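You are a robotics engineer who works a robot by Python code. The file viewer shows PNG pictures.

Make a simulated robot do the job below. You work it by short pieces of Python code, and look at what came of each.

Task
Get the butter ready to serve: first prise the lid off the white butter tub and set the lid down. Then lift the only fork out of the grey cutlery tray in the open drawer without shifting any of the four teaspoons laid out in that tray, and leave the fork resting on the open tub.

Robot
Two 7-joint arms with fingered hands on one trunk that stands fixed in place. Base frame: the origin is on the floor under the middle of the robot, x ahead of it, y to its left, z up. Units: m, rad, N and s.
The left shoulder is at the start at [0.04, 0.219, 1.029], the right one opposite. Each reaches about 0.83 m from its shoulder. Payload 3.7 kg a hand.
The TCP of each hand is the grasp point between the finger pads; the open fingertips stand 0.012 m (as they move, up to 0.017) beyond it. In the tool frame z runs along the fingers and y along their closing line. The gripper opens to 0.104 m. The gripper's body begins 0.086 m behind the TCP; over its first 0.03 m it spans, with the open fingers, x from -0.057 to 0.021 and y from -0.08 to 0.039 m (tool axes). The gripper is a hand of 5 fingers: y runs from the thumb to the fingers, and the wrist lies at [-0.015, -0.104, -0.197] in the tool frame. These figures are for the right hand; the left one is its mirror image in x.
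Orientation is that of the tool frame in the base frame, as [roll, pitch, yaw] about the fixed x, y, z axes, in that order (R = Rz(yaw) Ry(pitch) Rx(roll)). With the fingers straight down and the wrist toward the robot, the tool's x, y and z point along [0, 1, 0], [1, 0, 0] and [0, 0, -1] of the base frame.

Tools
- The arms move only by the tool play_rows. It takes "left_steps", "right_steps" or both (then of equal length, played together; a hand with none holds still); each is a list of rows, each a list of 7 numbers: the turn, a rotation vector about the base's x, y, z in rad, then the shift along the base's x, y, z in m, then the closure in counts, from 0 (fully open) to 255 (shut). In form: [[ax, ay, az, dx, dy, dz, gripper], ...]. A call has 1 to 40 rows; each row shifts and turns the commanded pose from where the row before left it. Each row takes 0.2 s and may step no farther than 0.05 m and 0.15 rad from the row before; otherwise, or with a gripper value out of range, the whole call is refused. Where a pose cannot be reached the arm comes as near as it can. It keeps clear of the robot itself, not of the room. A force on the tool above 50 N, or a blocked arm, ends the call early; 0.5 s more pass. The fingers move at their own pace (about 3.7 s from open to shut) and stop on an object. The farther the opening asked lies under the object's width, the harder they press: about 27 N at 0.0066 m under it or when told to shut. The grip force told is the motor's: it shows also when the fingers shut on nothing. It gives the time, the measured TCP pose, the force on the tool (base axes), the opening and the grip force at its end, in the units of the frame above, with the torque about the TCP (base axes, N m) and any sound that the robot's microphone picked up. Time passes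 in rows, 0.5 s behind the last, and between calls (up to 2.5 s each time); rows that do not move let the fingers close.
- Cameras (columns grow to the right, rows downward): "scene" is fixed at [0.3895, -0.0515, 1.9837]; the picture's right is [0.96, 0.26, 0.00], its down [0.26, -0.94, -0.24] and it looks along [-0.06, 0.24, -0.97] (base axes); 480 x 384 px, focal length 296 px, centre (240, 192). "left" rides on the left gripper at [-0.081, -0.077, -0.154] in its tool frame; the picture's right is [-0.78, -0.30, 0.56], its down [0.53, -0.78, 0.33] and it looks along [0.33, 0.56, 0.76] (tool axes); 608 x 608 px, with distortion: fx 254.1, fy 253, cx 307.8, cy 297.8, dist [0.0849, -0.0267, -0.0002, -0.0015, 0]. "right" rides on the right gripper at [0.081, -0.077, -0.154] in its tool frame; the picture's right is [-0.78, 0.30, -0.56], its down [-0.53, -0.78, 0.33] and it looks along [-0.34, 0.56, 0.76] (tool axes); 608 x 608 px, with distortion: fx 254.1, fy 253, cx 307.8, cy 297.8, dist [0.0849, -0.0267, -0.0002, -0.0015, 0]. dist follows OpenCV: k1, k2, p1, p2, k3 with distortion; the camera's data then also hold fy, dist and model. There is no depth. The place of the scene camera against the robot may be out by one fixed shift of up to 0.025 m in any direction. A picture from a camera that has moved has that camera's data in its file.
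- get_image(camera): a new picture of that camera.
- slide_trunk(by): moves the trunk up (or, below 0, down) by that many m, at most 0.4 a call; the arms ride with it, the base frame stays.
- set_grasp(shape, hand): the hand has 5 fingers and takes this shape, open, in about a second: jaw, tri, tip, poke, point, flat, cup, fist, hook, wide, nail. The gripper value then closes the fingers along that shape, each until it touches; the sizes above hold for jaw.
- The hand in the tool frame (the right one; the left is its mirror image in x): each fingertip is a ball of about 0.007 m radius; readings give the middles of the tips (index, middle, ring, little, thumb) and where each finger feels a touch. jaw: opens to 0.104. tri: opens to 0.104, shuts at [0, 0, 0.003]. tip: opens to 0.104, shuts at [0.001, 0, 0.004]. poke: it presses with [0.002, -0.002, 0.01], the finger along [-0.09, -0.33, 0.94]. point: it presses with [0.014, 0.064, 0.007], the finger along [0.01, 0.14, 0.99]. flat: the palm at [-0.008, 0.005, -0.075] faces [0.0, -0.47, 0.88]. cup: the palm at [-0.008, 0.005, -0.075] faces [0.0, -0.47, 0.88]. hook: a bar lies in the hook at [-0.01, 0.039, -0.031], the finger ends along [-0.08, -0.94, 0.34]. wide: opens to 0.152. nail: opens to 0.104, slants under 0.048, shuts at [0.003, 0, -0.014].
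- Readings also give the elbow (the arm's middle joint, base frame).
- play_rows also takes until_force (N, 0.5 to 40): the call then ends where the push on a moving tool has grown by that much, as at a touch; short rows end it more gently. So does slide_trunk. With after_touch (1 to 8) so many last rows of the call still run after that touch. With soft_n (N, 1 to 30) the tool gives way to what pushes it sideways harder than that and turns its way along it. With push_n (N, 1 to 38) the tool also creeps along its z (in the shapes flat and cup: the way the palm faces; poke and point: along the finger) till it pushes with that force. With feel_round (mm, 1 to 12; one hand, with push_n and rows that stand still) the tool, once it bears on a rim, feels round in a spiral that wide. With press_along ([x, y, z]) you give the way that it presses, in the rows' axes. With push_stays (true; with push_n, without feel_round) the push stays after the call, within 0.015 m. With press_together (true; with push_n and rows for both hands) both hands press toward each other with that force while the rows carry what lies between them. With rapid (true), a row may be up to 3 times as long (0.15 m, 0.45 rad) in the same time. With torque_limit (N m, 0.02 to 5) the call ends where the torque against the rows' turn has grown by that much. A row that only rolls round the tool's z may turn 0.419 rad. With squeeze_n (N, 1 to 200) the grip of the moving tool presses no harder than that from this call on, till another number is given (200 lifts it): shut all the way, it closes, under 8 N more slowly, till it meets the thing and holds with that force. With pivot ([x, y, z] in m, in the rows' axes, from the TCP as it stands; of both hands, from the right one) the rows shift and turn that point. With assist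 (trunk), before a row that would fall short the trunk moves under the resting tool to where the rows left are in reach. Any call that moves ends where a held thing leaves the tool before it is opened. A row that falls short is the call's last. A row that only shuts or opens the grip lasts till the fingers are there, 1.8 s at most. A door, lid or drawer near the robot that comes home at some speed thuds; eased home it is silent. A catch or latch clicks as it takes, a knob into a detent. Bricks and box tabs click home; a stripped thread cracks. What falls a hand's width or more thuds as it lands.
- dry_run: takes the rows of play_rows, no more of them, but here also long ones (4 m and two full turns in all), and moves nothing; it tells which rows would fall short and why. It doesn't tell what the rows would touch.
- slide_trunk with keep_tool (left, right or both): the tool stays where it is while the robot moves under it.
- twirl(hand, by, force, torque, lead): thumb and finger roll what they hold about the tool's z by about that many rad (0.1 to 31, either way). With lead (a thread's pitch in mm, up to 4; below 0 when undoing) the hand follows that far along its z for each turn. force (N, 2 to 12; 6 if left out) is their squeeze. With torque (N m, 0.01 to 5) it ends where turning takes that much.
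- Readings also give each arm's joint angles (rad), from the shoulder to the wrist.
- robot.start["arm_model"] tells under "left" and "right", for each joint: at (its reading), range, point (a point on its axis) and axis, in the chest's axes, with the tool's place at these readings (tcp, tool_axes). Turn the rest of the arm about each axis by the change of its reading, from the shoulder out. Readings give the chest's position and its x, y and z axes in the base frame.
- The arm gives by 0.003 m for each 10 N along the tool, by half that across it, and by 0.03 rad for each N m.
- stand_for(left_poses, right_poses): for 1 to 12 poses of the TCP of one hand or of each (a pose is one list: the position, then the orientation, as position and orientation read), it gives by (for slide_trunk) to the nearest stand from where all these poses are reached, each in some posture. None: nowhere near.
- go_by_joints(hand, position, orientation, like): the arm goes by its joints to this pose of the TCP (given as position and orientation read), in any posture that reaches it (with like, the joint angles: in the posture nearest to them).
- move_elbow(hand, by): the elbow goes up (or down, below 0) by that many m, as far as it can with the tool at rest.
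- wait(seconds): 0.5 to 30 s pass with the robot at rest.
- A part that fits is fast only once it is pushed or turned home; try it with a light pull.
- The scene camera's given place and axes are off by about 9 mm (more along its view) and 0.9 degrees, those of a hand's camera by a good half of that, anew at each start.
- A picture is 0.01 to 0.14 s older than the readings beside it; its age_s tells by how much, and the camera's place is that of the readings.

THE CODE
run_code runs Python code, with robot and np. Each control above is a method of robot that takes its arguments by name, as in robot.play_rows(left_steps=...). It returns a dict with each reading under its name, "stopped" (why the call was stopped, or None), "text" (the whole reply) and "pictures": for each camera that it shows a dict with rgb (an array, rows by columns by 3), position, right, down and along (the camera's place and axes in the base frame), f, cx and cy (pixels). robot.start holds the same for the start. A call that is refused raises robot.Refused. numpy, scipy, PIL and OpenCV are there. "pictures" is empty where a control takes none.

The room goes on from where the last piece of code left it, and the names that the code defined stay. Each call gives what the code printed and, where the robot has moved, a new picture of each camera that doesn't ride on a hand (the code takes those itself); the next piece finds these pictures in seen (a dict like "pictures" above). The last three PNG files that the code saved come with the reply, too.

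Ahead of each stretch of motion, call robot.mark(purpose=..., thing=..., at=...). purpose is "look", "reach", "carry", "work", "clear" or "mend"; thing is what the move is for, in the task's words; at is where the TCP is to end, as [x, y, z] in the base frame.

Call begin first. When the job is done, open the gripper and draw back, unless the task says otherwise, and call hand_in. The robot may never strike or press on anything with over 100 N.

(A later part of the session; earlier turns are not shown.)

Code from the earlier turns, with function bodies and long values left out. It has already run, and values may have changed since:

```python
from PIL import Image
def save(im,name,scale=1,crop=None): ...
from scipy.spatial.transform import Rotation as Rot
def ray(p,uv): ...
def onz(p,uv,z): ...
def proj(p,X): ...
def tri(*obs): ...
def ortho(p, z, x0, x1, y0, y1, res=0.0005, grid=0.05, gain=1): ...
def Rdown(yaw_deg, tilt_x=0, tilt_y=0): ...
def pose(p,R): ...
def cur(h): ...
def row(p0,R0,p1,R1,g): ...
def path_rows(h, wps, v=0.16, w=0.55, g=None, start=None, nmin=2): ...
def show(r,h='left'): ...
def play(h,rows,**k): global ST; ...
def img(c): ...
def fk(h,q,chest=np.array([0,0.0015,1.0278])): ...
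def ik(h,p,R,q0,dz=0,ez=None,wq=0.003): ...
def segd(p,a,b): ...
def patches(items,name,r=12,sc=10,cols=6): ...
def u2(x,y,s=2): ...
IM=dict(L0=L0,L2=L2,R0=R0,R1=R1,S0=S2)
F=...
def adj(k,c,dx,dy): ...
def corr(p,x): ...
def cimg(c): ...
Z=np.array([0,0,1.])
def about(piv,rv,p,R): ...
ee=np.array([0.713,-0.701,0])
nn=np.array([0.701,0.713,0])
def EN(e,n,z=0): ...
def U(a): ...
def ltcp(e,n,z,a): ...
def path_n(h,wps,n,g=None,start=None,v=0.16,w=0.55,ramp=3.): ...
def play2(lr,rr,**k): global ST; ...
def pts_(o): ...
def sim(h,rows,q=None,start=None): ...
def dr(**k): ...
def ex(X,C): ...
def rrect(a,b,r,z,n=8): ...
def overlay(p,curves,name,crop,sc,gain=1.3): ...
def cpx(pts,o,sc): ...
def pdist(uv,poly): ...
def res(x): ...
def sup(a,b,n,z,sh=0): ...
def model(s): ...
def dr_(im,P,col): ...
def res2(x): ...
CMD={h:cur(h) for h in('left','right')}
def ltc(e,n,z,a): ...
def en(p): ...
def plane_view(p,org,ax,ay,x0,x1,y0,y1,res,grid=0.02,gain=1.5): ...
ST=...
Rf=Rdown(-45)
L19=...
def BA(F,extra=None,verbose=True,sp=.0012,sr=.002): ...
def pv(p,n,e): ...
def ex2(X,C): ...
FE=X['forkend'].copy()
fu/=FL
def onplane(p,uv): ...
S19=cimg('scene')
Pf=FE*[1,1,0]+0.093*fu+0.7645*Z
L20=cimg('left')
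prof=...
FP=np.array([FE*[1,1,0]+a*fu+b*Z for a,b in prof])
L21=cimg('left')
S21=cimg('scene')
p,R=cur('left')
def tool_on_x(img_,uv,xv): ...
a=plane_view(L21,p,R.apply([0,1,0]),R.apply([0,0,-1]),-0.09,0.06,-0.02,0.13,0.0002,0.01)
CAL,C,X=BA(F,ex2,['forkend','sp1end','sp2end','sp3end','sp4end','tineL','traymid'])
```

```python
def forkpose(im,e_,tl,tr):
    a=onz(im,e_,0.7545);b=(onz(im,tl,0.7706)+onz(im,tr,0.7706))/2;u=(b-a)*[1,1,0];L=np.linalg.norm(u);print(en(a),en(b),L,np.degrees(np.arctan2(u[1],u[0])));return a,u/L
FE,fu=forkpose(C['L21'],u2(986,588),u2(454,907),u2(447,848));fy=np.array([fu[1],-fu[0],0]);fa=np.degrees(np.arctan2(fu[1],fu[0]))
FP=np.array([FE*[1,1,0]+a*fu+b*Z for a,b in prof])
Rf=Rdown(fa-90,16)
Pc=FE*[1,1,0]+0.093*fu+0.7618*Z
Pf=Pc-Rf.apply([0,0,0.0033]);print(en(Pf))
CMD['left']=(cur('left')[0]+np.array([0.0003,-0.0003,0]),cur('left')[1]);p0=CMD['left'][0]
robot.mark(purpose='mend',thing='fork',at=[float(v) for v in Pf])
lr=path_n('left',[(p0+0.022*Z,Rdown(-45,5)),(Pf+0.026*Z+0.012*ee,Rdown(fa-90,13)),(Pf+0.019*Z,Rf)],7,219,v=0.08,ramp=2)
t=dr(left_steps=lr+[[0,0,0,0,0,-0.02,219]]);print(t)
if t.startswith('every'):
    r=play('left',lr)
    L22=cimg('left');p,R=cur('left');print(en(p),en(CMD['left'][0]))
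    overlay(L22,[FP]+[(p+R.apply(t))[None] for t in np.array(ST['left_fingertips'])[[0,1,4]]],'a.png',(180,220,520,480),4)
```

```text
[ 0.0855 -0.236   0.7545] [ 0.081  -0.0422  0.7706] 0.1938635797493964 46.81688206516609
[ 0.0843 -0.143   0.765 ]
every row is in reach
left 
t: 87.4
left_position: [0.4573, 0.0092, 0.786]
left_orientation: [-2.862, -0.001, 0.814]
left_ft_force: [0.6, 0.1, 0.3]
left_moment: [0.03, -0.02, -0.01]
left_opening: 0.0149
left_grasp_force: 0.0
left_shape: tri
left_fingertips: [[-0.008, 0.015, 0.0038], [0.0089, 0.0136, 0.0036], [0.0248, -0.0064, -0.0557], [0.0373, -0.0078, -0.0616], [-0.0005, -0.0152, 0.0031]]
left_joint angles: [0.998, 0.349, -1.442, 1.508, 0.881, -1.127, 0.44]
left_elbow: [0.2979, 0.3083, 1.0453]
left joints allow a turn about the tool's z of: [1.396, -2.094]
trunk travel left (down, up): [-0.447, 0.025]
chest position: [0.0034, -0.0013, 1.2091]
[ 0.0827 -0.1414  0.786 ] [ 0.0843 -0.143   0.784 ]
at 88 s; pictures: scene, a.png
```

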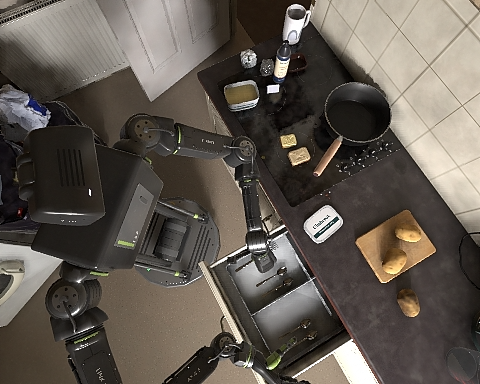

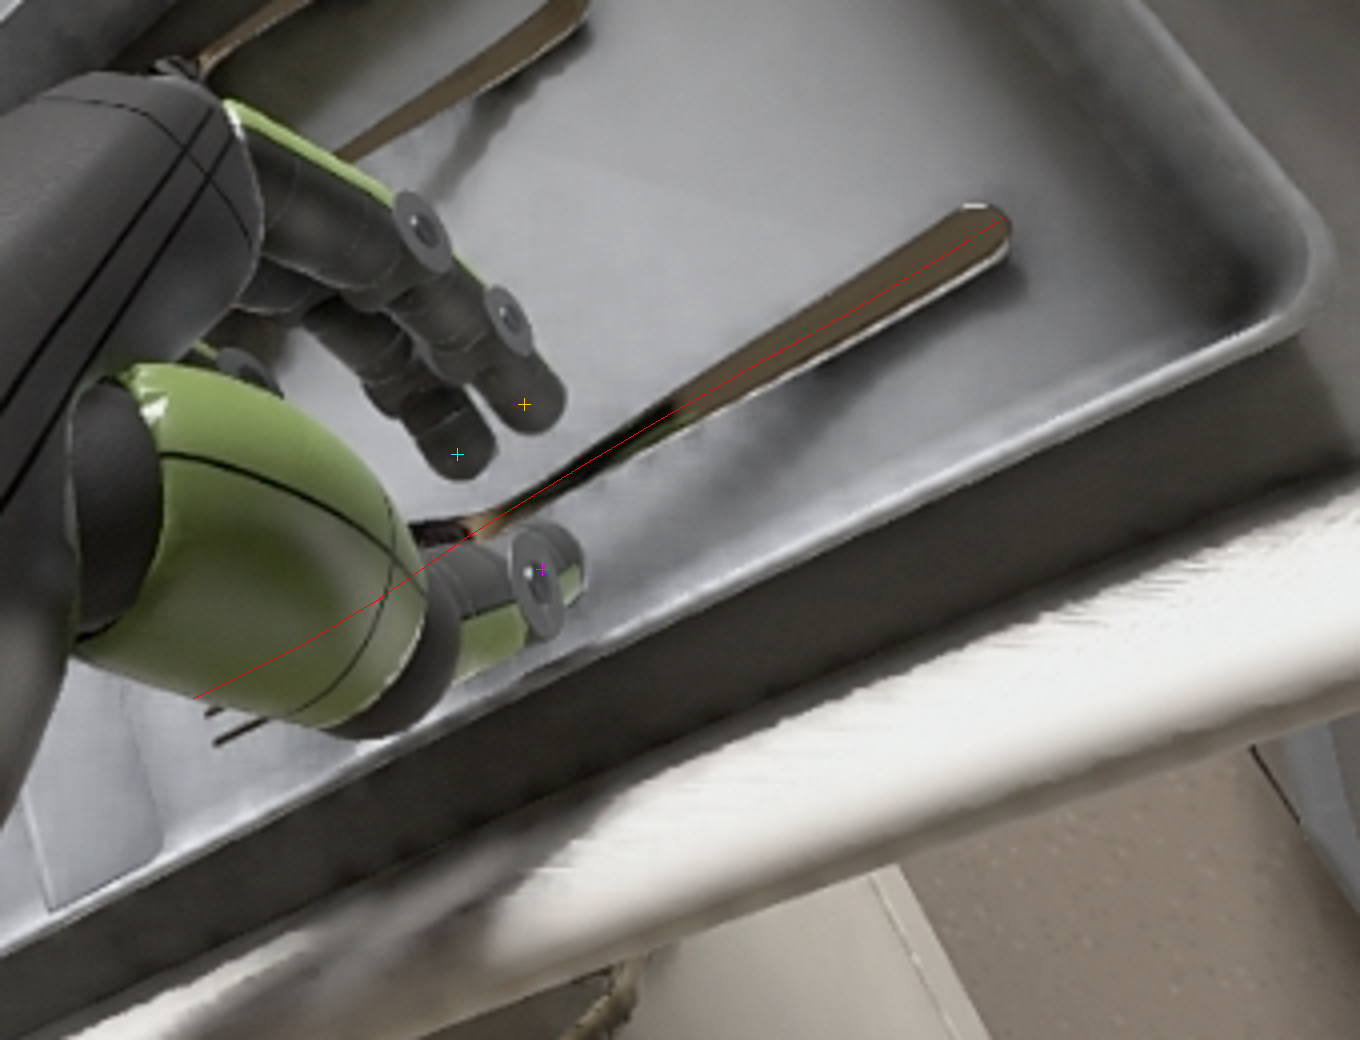

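```python
d=0.0009*ee-0.001*nn
lr=[[0,0,0,float(d[0]),float(d[1]),-0.005,219]]+[[0,0,0,0,0,-0.005,219]]*2+[[0,0,0,0,0,-0.003,219],[0,0,0,0,0,-0.002,219]]
r=play('left',lr,until_force=2.5)
L23=cimg('left');p,R=cur('left');print(en(p))
overlay(L23,[FP]+[(p+R.apply(t))[None] for t in np.array(ST['left_fingertips'])[[0,1,4]]]+[X[k][None] for k in('sp1end','sp2end')],'a.png',(180,180,520,480),4)
```

```text
t: 90.9
left_position: [0.4579, 0.0058, 0.7652]
left_orientation: [-2.862, -0.001, 0.814]
left_ft_force: [-0.8, -0.8, 1.6]
left_moment: [-0.03, -0.01, 0.01]
left_opening: 0.0149
left_grasp_force: 0.0
left_shape: tri
left_fingertips: [[-0.0084, 0.0145, 0.0038], [0.0089, 0.0136, 0.0036], [0.0257, -0.007, -0.0546], [0.0373, -0.0078, -0.0616], [-0.0005, -0.0152, 0.0031]]
left_touch: [[-0.0039, 0.0157, 0.0114], -, -, -, -]
left_joint angles: [0.969, 0.328, -1.452, 1.456, 0.86, -1.086, 0.424]
left_elbow: [0.294, 0.3029, 1.0382]
left joints allow a turn about the tool's z of: [1.396, -1.92]
trunk travel left (down, up): [-0.447, 0.025]
chest position: [0.0033, -0.0014, 1.2091]
[ 0.0855 -0.1434  0.7652]
at 91 s; pictures: scene, a.png
```

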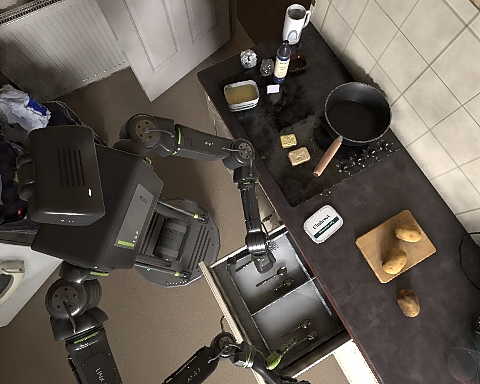

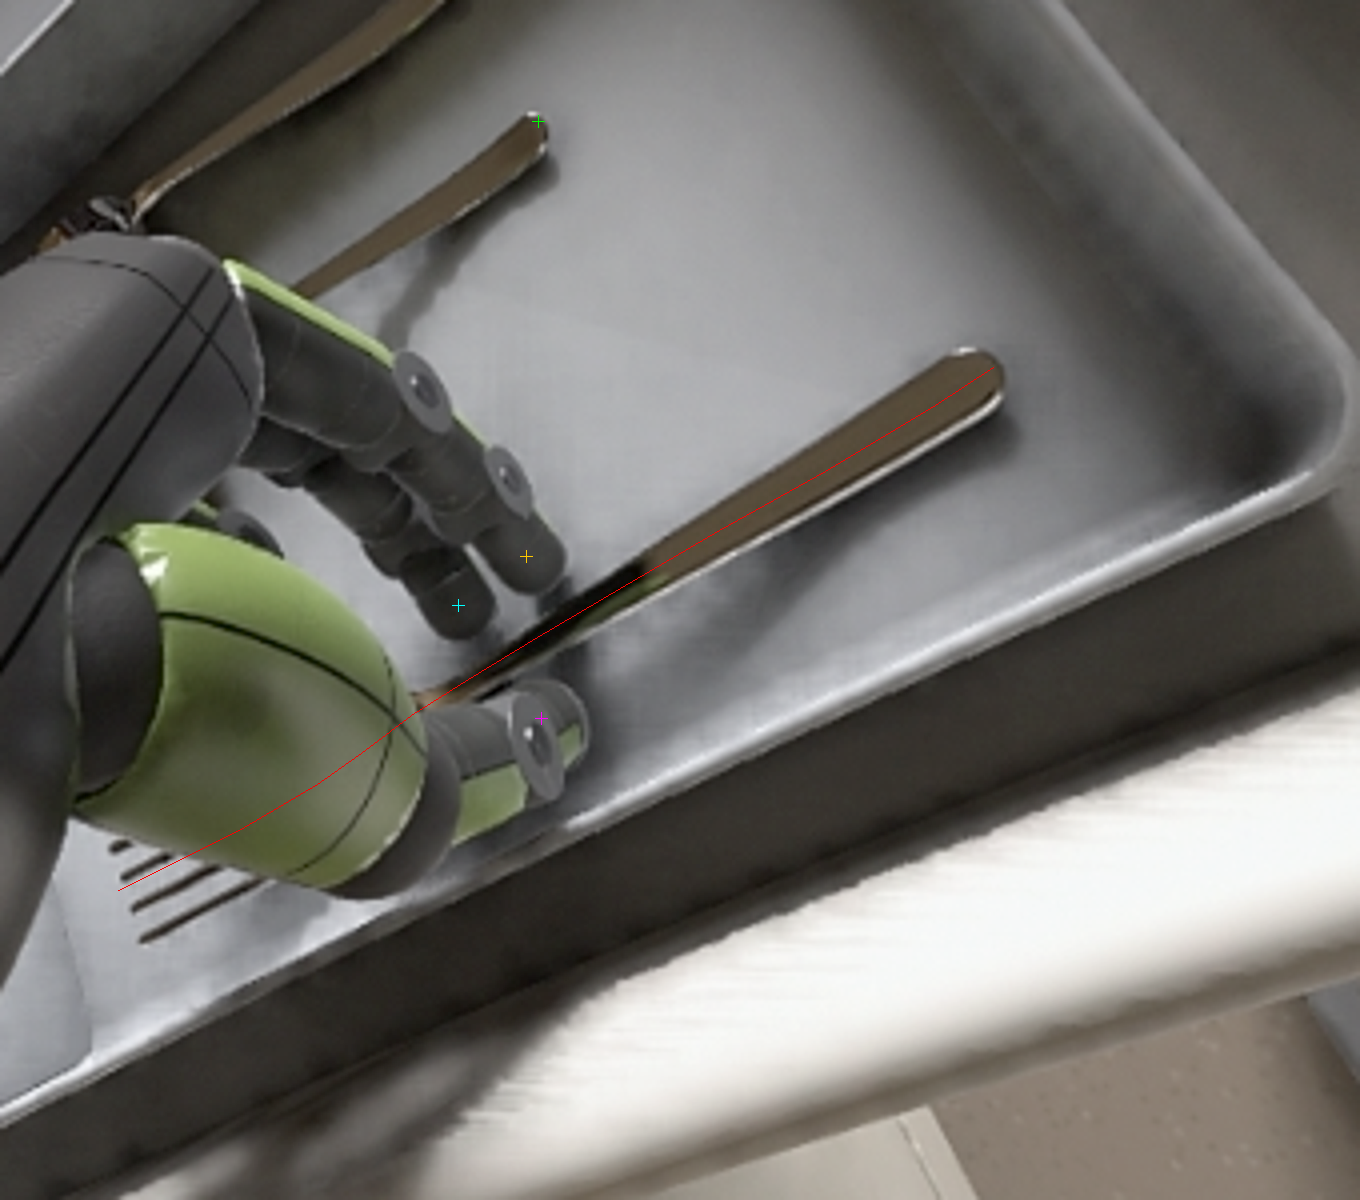

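```python
robot.mark(purpose='reach',thing='fork',at=[float(v) for v in Pf])
r=play('left',[[0]*6+[255]]*3,squeeze_n=9)
L24=cimg('left');p,R=cur('left')
overlay(L24,[FP]+[(p+R.apply(t))[None] for t in np.array(ST['left_fingertips'])[[0,1,4]]],'a.png',(180,220,520,480),4)
```

```text
t: 92.8
left_position: [0.4589, 0.0049, 0.7671]
left_orientation: [-2.863, -0.001, 0.814]
left_ft_force: [-0.6, -0.9, 3.2]
left_mean force: [0.13, 0.0, 1.6]
left_moment: [-0.01, 0.0, 0.02]
left_opening: 0.0
left_grasp_force: 4.7
left_shape: tri
left_fingertips: [[-0.0089, 0.0039, 0.0044], [0.0089, 0.0044, 0.002], [0.0242, -0.0056, -0.0613], [0.036, -0.0073, -0.0661], [0.0001, -0.0045, 0.002]]
left_touch: [[-0.0065, 0.0, 0.0072], -, -, -, [-0.0006, -0.0016, 0.006]]
left_joint angles: [0.97, 0.328, -1.45, 1.456, 0.862, -1.087, 0.424]
left_elbow: [0.294, 0.3029, 1.0382]
left joints allow a turn about the tool's z of: [1.396, -1.92]
trunk travel left (down, up): [-0.447, 0.025]
chest position: [0.003, -0.0015, 1.2091]
at 93 s; pictures: scene, a.png
```

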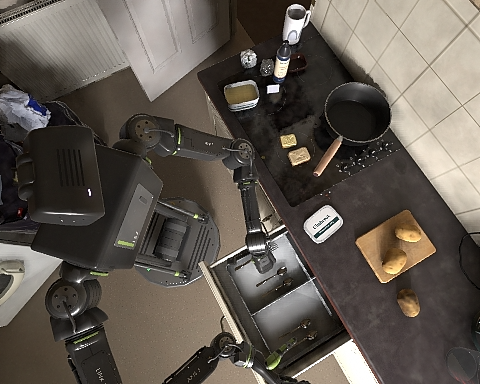

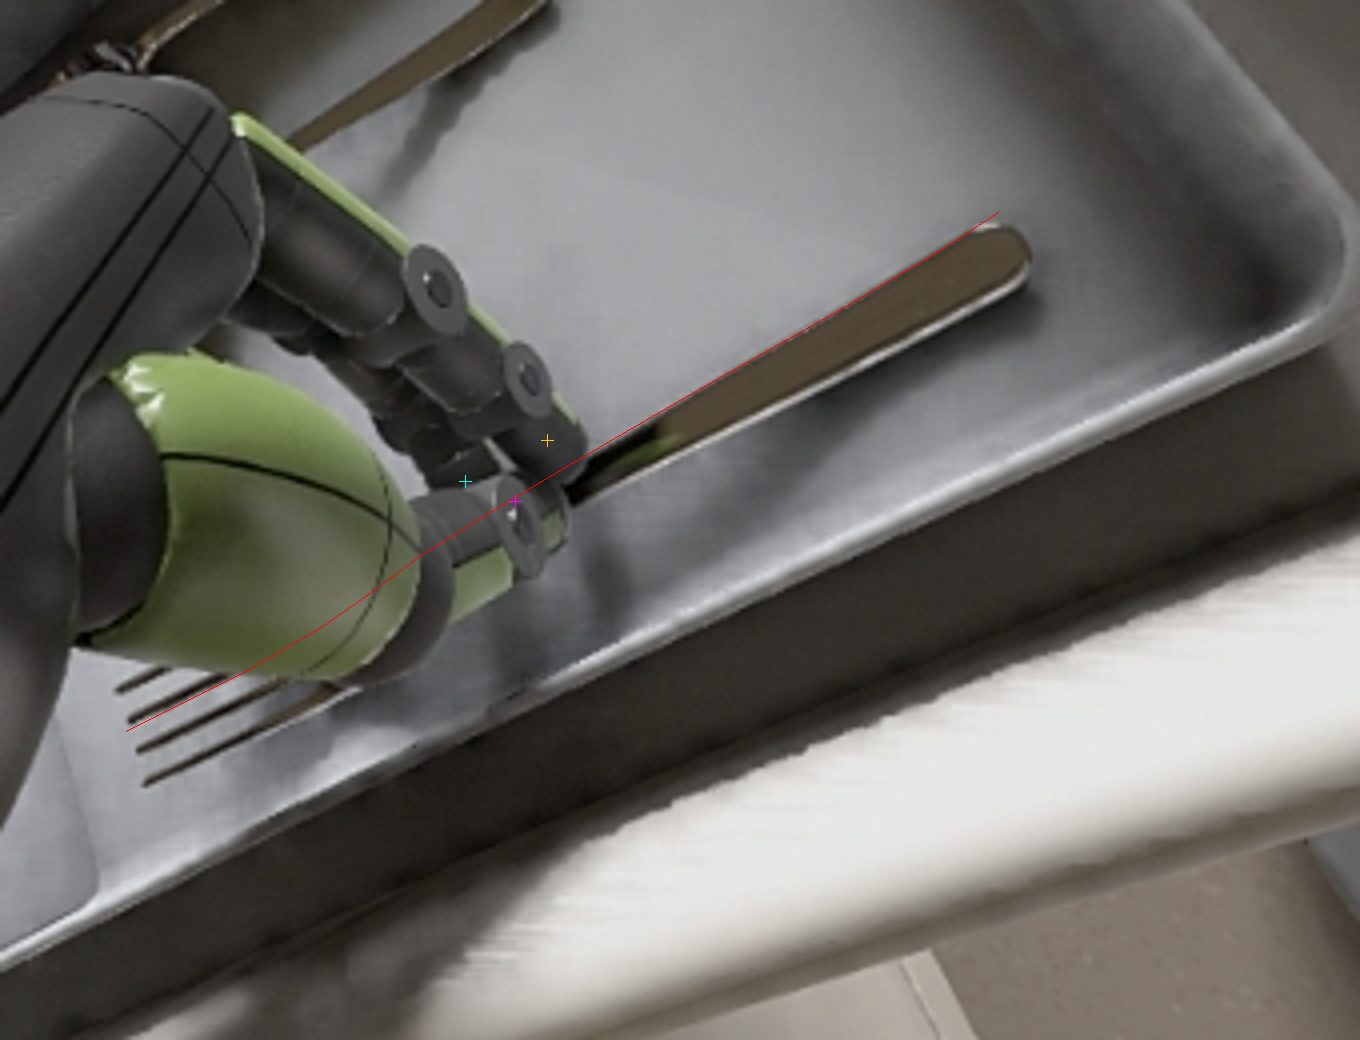

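```python
robot.mark(purpose='mend',thing='fork',at=[float(v) for v in EN(0.098,-0.143,0.7625)])
r=play('left',[[0,0,0,0,0,0.005,255],[0,0,0,0,0,0,219]])
IM['L25']=img('left');L25=cimg('left');p,R=cur('left');print(en(p))
overlay(L25,[FP]+[(p+R.apply(t))[None] for t in np.array(ST['left_fingertips'])[[0,1,4]]]+[X[k][None] for k in('sp1end','sp2end')],'a.png',(180,140,520,480),4)
```

```text
t: 94.1
left_position: [0.4586, 0.0063, 0.7702]
left_orientation: [-2.862, -0.003, 0.811]
left_ft_force: [0.3, 0.5, -0.2]
left_moment: [0.0, 0.02, 0.0]
left_opening: 0.0141
left_grasp_force: 0.1
left_shape: tri
left_fingertips: [[-0.0092, 0.0136, 0.0046], [0.0089, 0.014, 0.0046], [0.0251, -0.0067, -0.0562], [0.0355, -0.0081, -0.062], [0.0002, -0.0152, 0.0029]]
left_joint angles: [0.976, 0.332, -1.447, 1.47, 0.864, -1.098, 0.429]
left_elbow: [0.2932, 0.3034, 1.0395]
left joints allow a turn about the tool's z of: [1.396, -1.92]
trunk travel left (down, up): [-0.447, 0.025]
chest position: [0.0033, -0.0013, 1.2091]
[ 0.0856 -0.1426  0.7702]
at 94 s; pictures: scene, a.png
```

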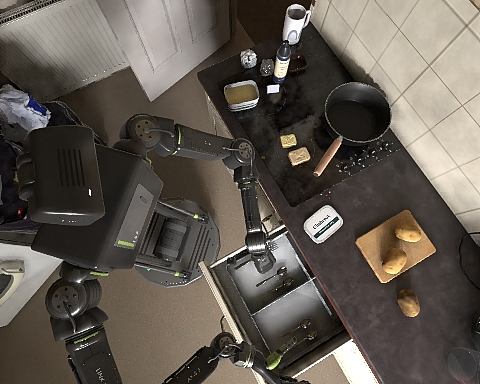

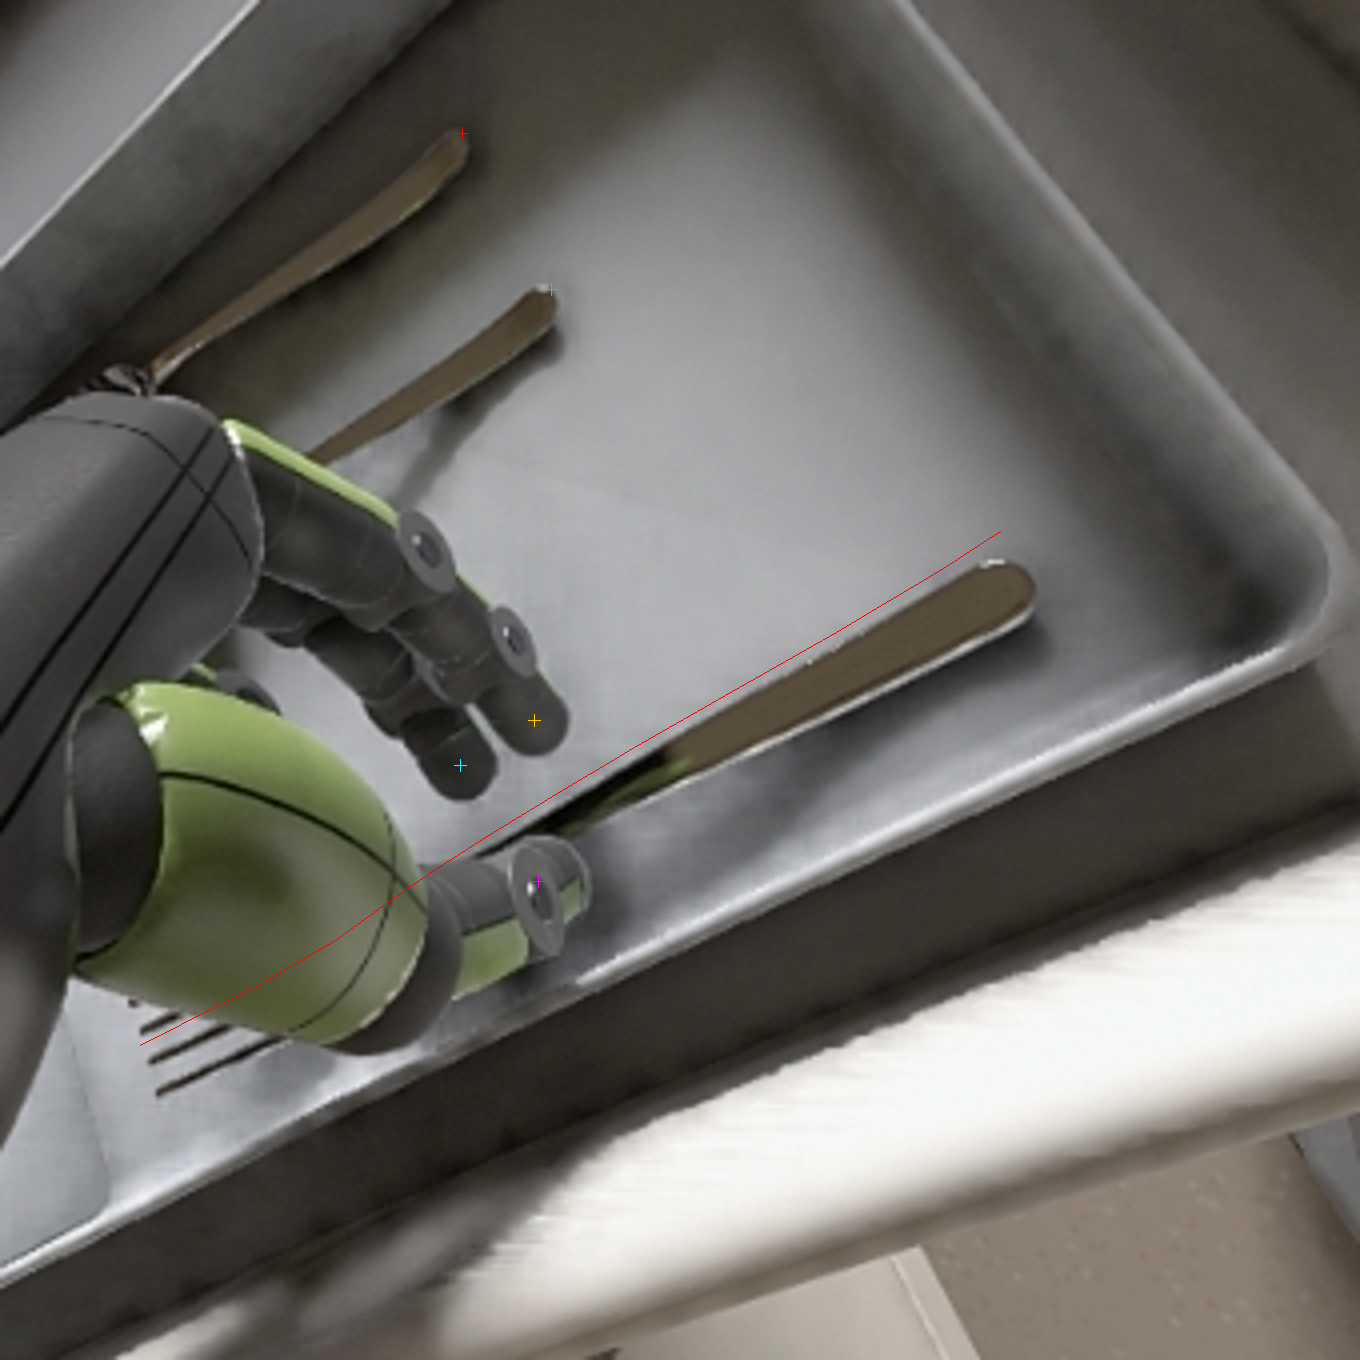

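```python
a_=onz(L25,tuple(cpx([(1030,574)],(180,140),4)[0]),0.7545);b_=onz(L25,tuple(cpx([(144,1048)],(180,140),4)[0]),0.7706);print(en(a_),en(b_))
FE=a_;fu=(b_-a_)*[1,1,0];fu/=np.linalg.norm(fu);fy=np.array([fu[1],-fu[0],0]);fa=np.degrees(np.arctan2(fu[1],fu[0]));print(fa)
ng=en(FE+0.098*fu)[1];print(ng)
CMD['left']=cur('left')
lw=[(EN(0.084,ng,0.7662),Rdown(fa-90,16)),(EN(0.091,ng,0.7644),Rdown(fa-90,9)),(EN(0.102,ng,0.7618),Rdown(fa-90,0))]
lr=path_n('left',lw[:1],2,219,ramp=1)+path_n('left',lw[1:],7,219,start=lw[0],v=0.03,ramp=1.5)
if abs(en(a_)[0]-0.078)<0.003 and abs(fa-45)<2.5:
    r=play('left',lr)
    L26=cimg('left');p,R=cur('left');print(en(p))
    overlay(L26,[(p+R.apply(t))[None] for t in np.array(ST['left_fingertips'])[[0,1,4]]]+[X[k][None] for k in('sp1end','sp2end')],'a.png',(180,140,520,480),4)
```

```text
[ 0.0774 -0.2358  0.7545] [ 0.0802 -0.0437  0.7706]
44.65609004930155
-0.1378041964787064
t: 98.3
left_position: [0.473, -0.0007, 0.7623]
left_orientation: [-3.139, 0.006, 0.782]
left_ft_force: [0.3, -0.2, -0.4]
left_moment: [0.01, -0.01, 0.01]
left_opening: 0.0147
left_grasp_force: 0.1
left_shape: tri
left_fingertips: [[-0.0092, 0.0136, 0.0046], [0.0089, 0.014, 0.0046], [0.0251, -0.0067, -0.0562], [0.0355, -0.0081, -0.062], [0.0001, -0.0164, 0.0029]]
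left_joint angles: [0.859, 0.435, -1.403, 1.545, 0.672, -0.805, 0.443]
left_elbow: [0.2663, 0.3337, 1.019]
left joints allow a turn about the tool's z of: [1.745, -2.094]
trunk travel left (down, up): [-0.447, 0.025]
chest position: [0.003, -0.001, 1.2091]
[ 0.1008 -0.1375  0.7623]
at 98 s; pictures: scene, a.png
```

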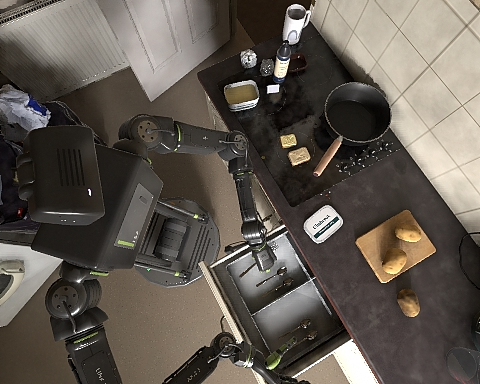

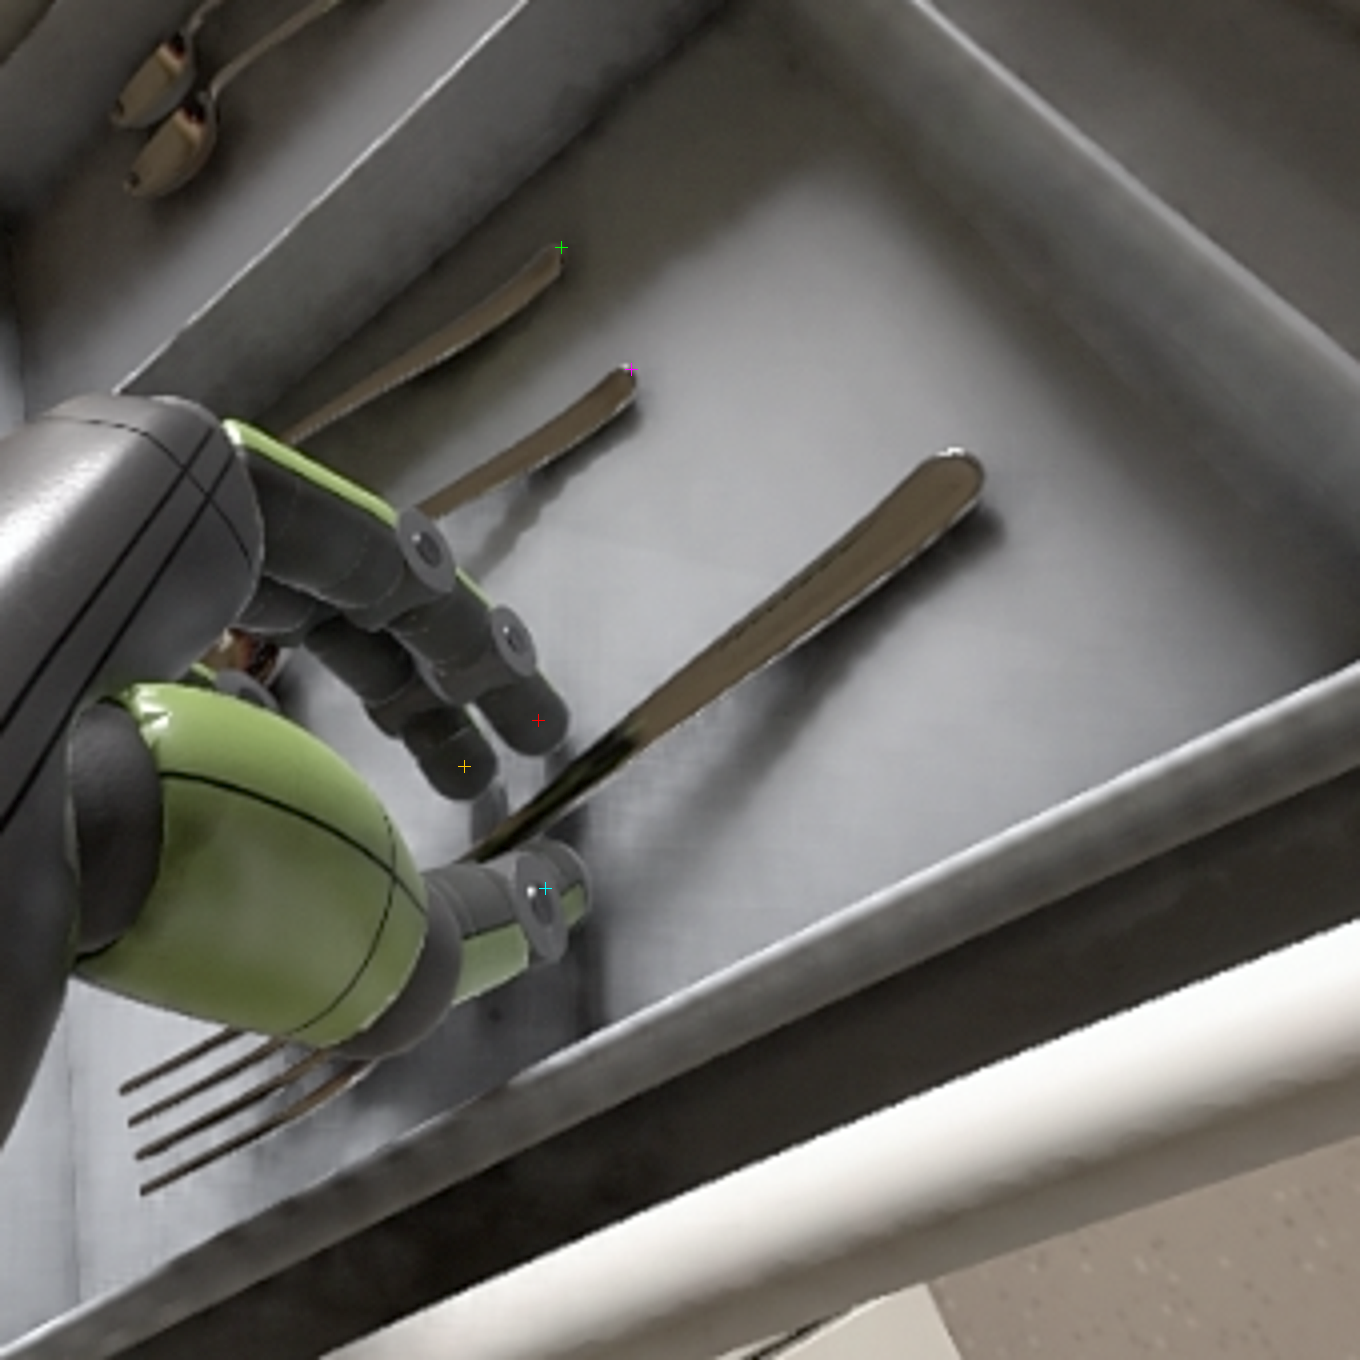

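```python
FE,fu=forkpose(L26,*[tuple(q) for q in cpx([(974,457),(139,1194),(119,1092)],(180,140),4)]);fy=np.array([fu[1],-fu[0],0]);fa=np.degrees(np.arctan2(fu[1],fu[0]))
FP=np.array([FE*[1,1,0]+a*fu+b*Z for a,b in prof])
p,R=cur('left');print('s,y',(p-FE)@fu,(p-FE)@fy)
CMD['left']=(p,R)
tgt=p-((p-FE)@fy)*fy
r=play('left',path_n('left',[(tgt,Rdown(fa-90))],2,219,ramp=1))
r=play('left',[[0]*6+[219]]*3,push_n=2.5)
L27=cimg('left');p,R=cur('left');print(en(p))
overlay(L27,[FP]+[(p+R.apply(t))[None] for t in np.array(ST['left_fingertips'])[[0,1,4]]],'a.png',(180,220,520,480),4)
```

```text
[ 0.1128 -0.2327  0.7545] [ 0.0796 -0.0435  0.7706] 0.19218266996920788 55.422662684154226
s,y 0.0959259163551994 0.004632407280228932
t: 101.3
left_position: [0.4692, 0.0008, 0.7606]
left_orientation: [3.138, -0.006, 0.973]
left_ft_force: [-0.1, -0.2, 0.0]
left_moment: [-0.03, -0.02, 0.04]
left_opening: 0.0147
left_grasp_force: 0.1
left_shape: tri
left_fingertips: [[-0.0092, 0.0136, 0.0046], [0.0089, 0.014, 0.0046], [0.0251, -0.0067, -0.0562], [0.0355, -0.0081, -0.062], [-0.0002, -0.0153, 0.0027]]
left_joint angles: [0.798, 0.419, -1.363, 1.606, 0.456, -0.932, 0.707]
left_elbow: [0.2567, 0.3304, 1.0033]
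left joints allow a turn about the tool's z of: [1.92, -1.92]
trunk travel left (down, up): [-0.447, 0.025]
chest position: [0.0035, -0.0015, 1.2081]
t: 102.2
left_position: [0.4695, 0.0007, 0.7603]
left_orientation: [3.14, -0.009, 0.97]
left_ft_force: [-0.2, 0.2, 3.7]
left_mean force: [-0.54, 0.07, 2.37]
left_moment: [0.02, 0.07, -0.01]
left_opening: 0.0148
left_grasp_force: 0.1
left_shape: tri
left_fingertips: [[-0.0092, 0.0136, 0.0046], [0.0089, 0.014, 0.0046], [0.0251, -0.0067, -0.0562], [0.0355, -0.0081, -0.062], [0.0004, -0.0162, 0.0031]]
left_touch: [-, -, -, -, [-0.0034, -0.0195, 0.0121]]
left_joint angles: [0.799, 0.417, -1.363, 1.602, 0.457, -0.93, 0.702]
left_elbow: [0.2567, 0.3304, 1.0033]
left joints allow a turn about the tool's z of: [1.92, -1.92]
trunk travel left (down, up): [-0.447, 0.025]
chest position: [0.0032, -0.0013, 1.2081]
[ 0.0973 -0.1389  0.7603]
at 102 s; pictures: scene, a.png
```

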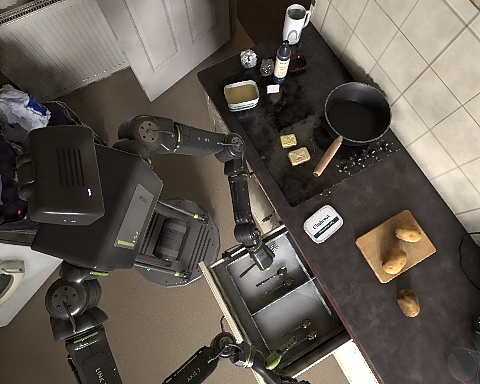

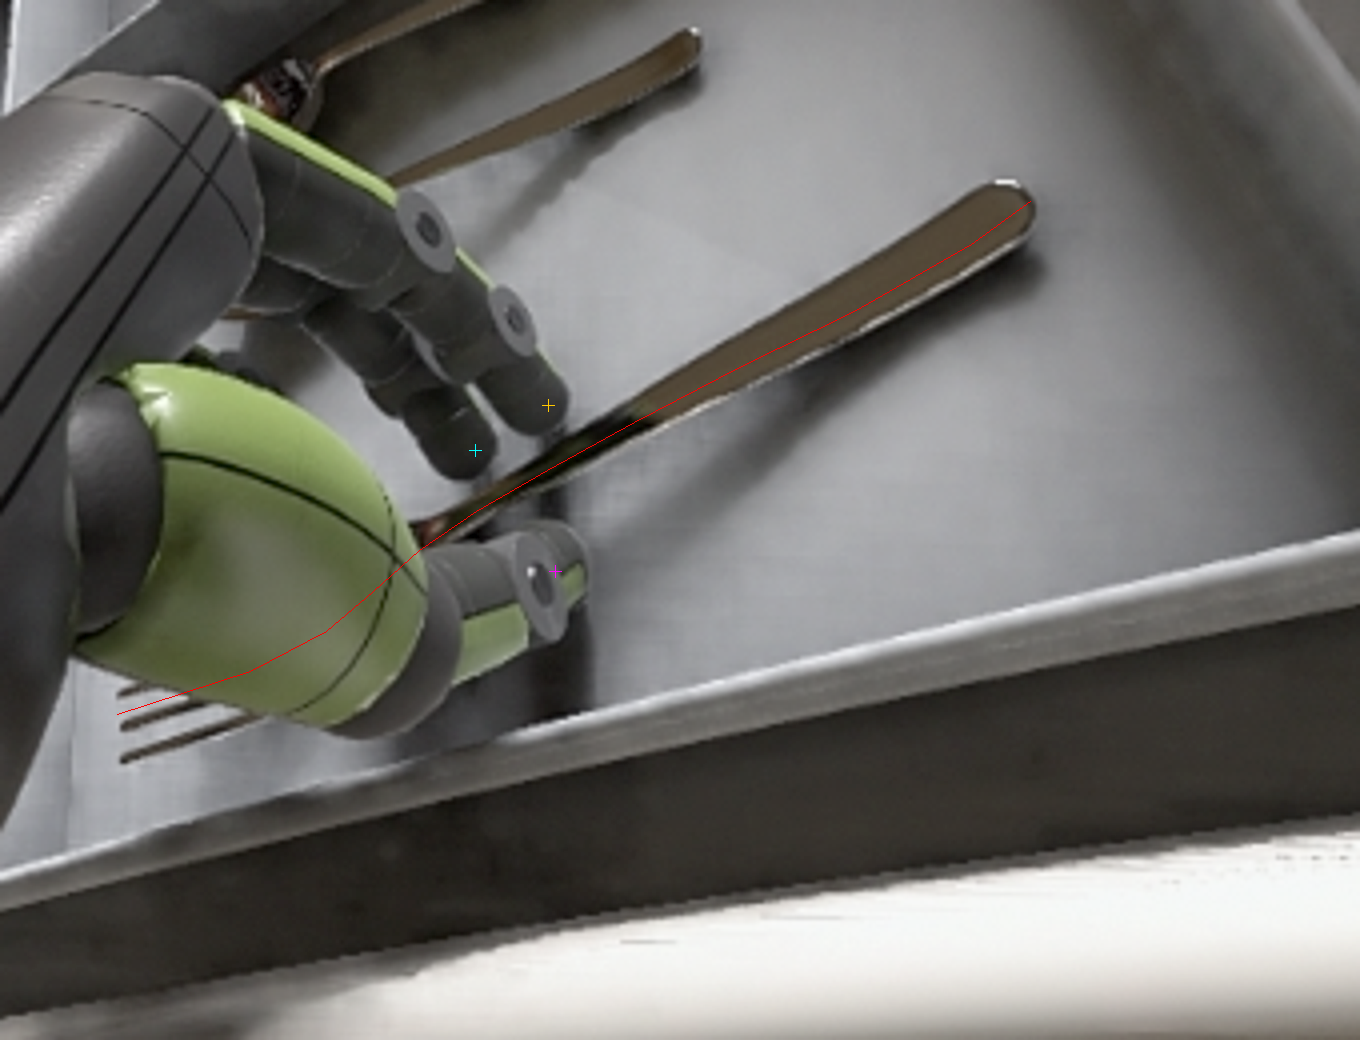

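```python
r=play('left',[[0]*6+[255]]*3,squeeze_n=5,push_n=2)
L28=cimg('left');p,R=cur('left');print(en(p))
overlay(L28,[FP]+[(p+R.apply(t))[None] for t in np.array(ST['left_fingertips'])[[0,1,4]]],'a.png',(180,220,520,480),4)
```

```text
t: 105.9
left_position: [0.4697, 0.0006, 0.7606]
left_orientation: [3.14, -0.009, 0.97]
left_ft_force: [-0.2, 0.3, 1.7]
left_mean force: [-0.1, -0.05, 0.77]
left_moment: [-0.02, 0.03, -0.03]
left_opening: 0.0019
left_grasp_force: 5.3
left_shape: tri
left_fingertips: [[-0.0085, 0.0078, 0.0036], [0.0078, 0.0086, 0.0038], [0.0244, -0.0068, -0.0619], [0.0356, -0.0079, -0.0678], [0.0003, -0.0102, 0.0026]]
left_touch: [[-0.0088, 0.0029, 0.0046], [0.0082, 0.0037, 0.0033], -, -, [0.0, -0.0069, 0.0057]]
left_joint angles: [0.798, 0.417, -1.361, 1.602, 0.457, -0.932, 0.702]
left_elbow: [0.2567, 0.3304, 1.0033]
left joints allow a turn about the tool's z of: [1.92, -1.92]
trunk travel left (down, up): [-0.447, 0.025]
chest position: [0.0034, -0.0014, 1.2081]
[ 0.0975 -0.1388  0.7606]
at 106 s; pictures: scene, a.png
```

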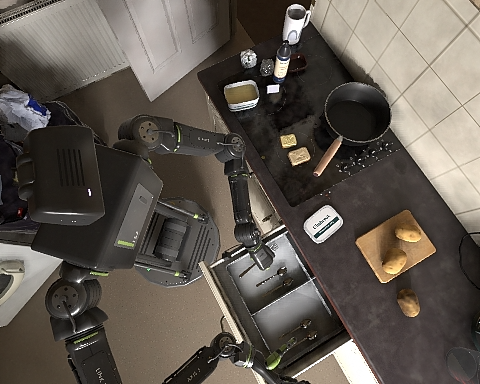

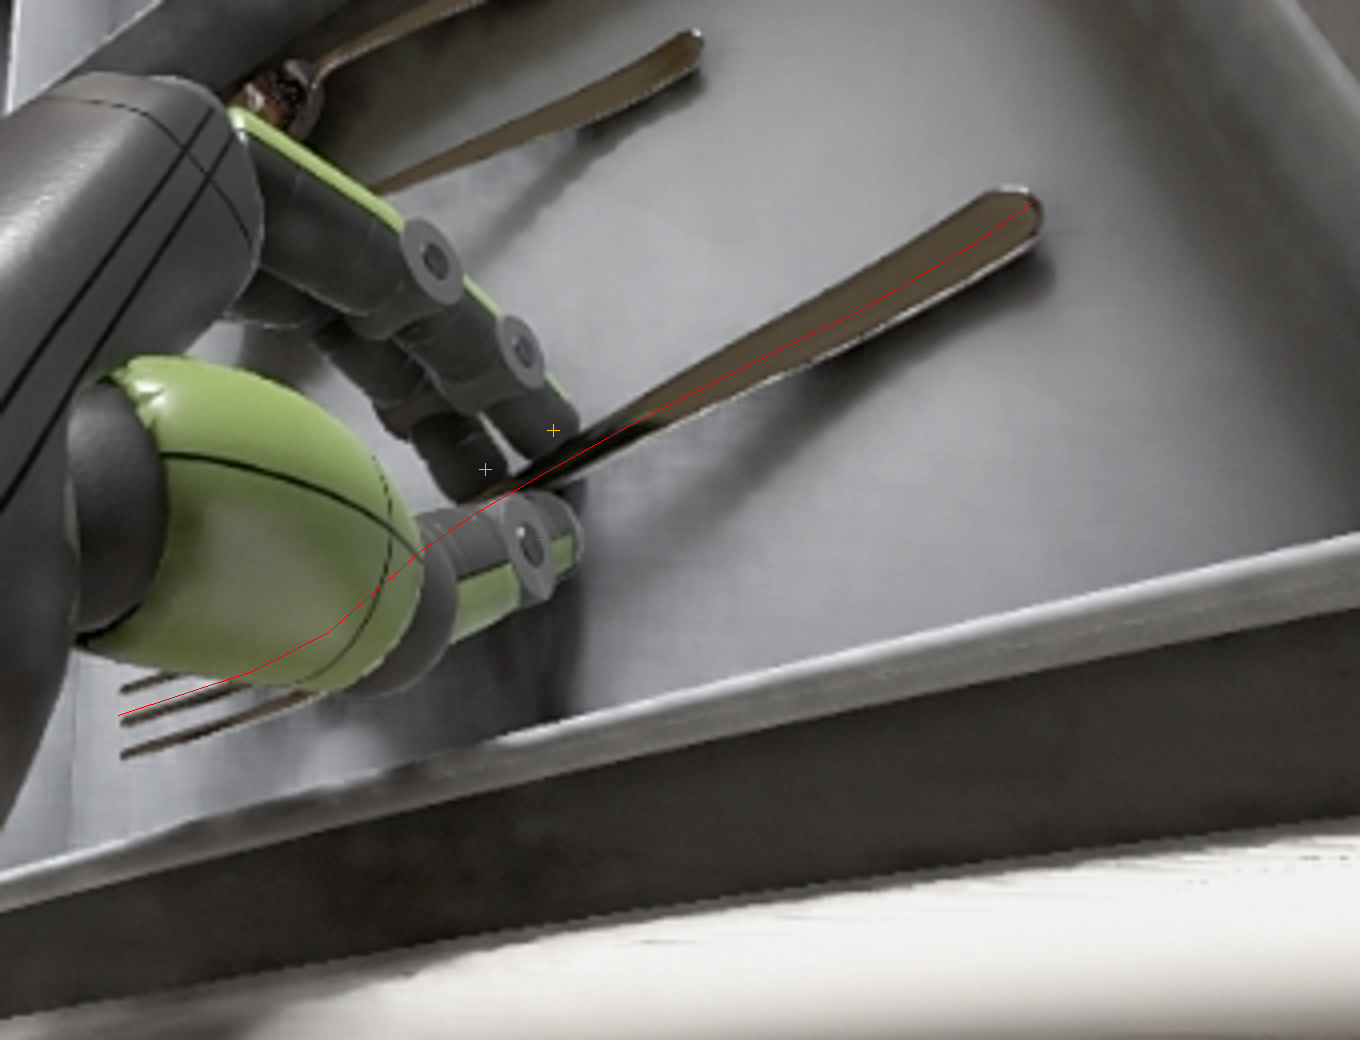

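```python
robot.mark(purpose='carry',thing='fork',at=[0.236,0.572,0.99])
r=play('left',[[0,0,0,0,0,0.004,255],[0,0,0,0,0,0.008,255],[0,0,0,0,0,0.008,255]])
L29=cimg('left');p2,R2=cur('left');print(en(p2))
FPt=R.inv().apply(FP-p)
overlay(L29,[R2.apply(FPt)+p2]+[(p2+R2.apply(t))[None] for t in np.array(ST['left_fingertips'])[[0,1,4]]],'a.png',(180,220,520,480),4)
```

```text
t: 107.1
left_position: [0.4708, 0.0021, 0.7809]
left_orientation: [3.14, -0.009, 0.97]
left_ft_force: [1.0, 0.2, -0.8]
left_moment: [-0.02, 0.02, -0.01]
left_opening: 0.0018
left_grasp_force: 4.7
left_shape: tri
left_fingertips: [[-0.0085, 0.0078, 0.0036], [0.0078, 0.0086, 0.0038], [0.025, -0.0067, -0.0647], [0.037, -0.0062, -0.0687], [0.0003, -0.0102, 0.0026]]
left_touch: [[-0.0094, 0.0036, 0.004], [0.0085, 0.0025, 0.0022], -, -, [0.0005, -0.0042, 0.0026]]
left_joint angles: [0.82, 0.435, -1.347, 1.656, 0.482, -0.977, 0.7]
left_elbow: [0.258, 0.3331, 1.0115]
left joints allow a turn about the tool's z of: [2.094, -1.92]
trunk travel left (down, up): [-0.446, 0.025]
chest position: [0.0037, -0.0013, 1.2081]
[ 0.0973 -0.137   0.7809]
at 107 s; pictures: scene, a.png
```

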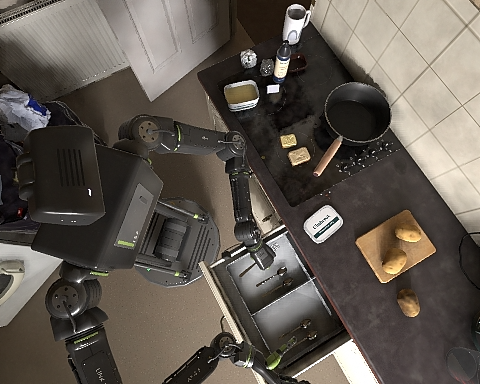

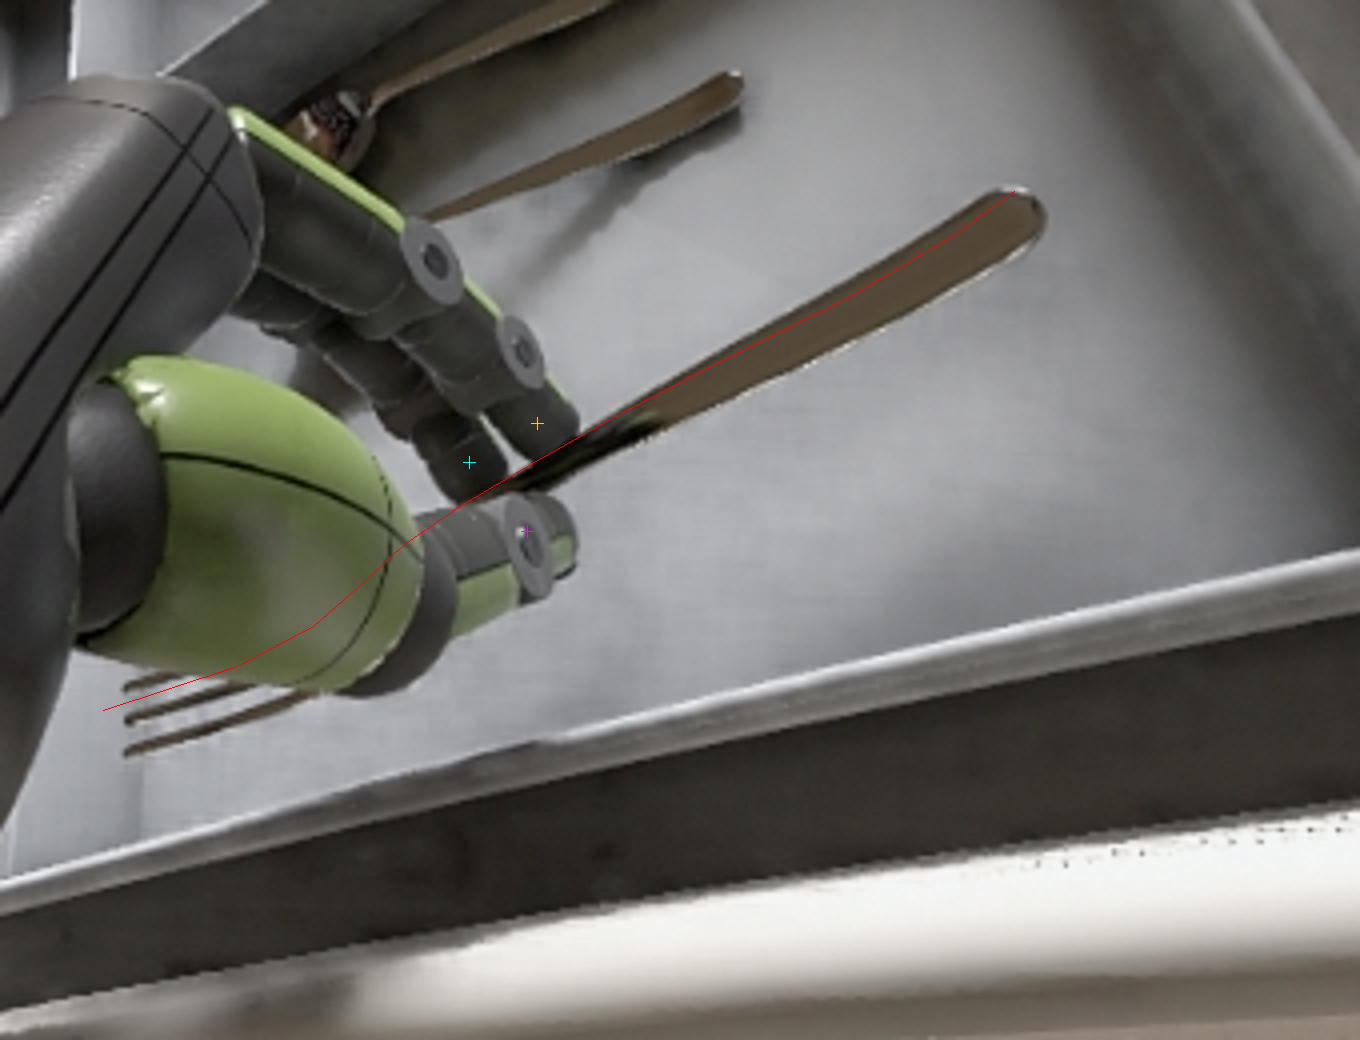

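```python
S29=cimg('scene');L17=corr(IM['L17'],CAL[0])
RIM=rrect(.0638,.0438,.0244,0)
Trim=np.array([0.2365,0.5722,0.976]);Rrim=Rot.from_euler('z',32.5,degrees=True)
overlay(L17,[Rrim.apply(RIM)+Trim],'a.png',(180,220,440,480),4);overlay(S29,[Rrim.apply(RIM)+Trim],'b.png',(200,50,310,140),9)
CMD['left']=cur('left');p0,R0_=CMD['left']
Pp=Trim*[1,1,0]+1.003*Z;Rp=Rdown(32.5)
lw=[(EN(0.097,-0.14,0.90),Rdown(-34)),(EN(0.065,-0.10,0.985),Rdown(-28)),(EN(-0.10,0.0,1.015),Rdown(-10)),(EN(-0.33,0.075,1.025),Rdown(20)),(Pp+0.012*Z+0.012*ee,Rdown(31)),(Pp,Rp)]
lr=path_n('left',lw,30,255,ramp=4)
print(dr(left_steps=lr+[[0,0,0,0,0,-0.02,255]]));o=sim('left',lr)
for i in range(0,30,4): print(o[i][0].round(2),o[i][2].round(2))
print(o[-1][0].round(2),o[-1][2].round(2))
```

```text
every row is in reach
left 
[ 0.83  0.43 -1.34  1.65  0.5  -0.99  0.69] [0.26 0.33 1.01]
[ 0.96  0.46 -1.27  1.84  0.64 -1.2   0.71] [0.28 0.34 1.05]
[ 1.12  0.58 -1.12  2.    0.84 -1.41  0.76] [0.29 0.38 1.1 ]
[ 1.08  0.91 -1.    2.19  0.94 -1.44  0.84] [0.23 0.46 1.12]
[ 0.98  1.36 -0.91  2.33  1.05 -1.29  0.9 ] [0.12 0.53 1.18]
[ 0.96  1.83 -1.    2.38  1.13 -1.01  0.96] [-0.01  0.53  1.26]
[ 1.    2.17 -1.21  2.28  1.24 -0.76  0.84] [-0.09  0.49  1.31]
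[ 1.02  2.29 -1.39  2.15  1.31 -0.62  0.71] [-0.12  0.47  1.32]
[ 1.02  2.29 -1.41  2.15  1.29 -0.61  0.72] [-0.12  0.47  1.31]
at 110 s; pictures: scene, a.png, b.png
```

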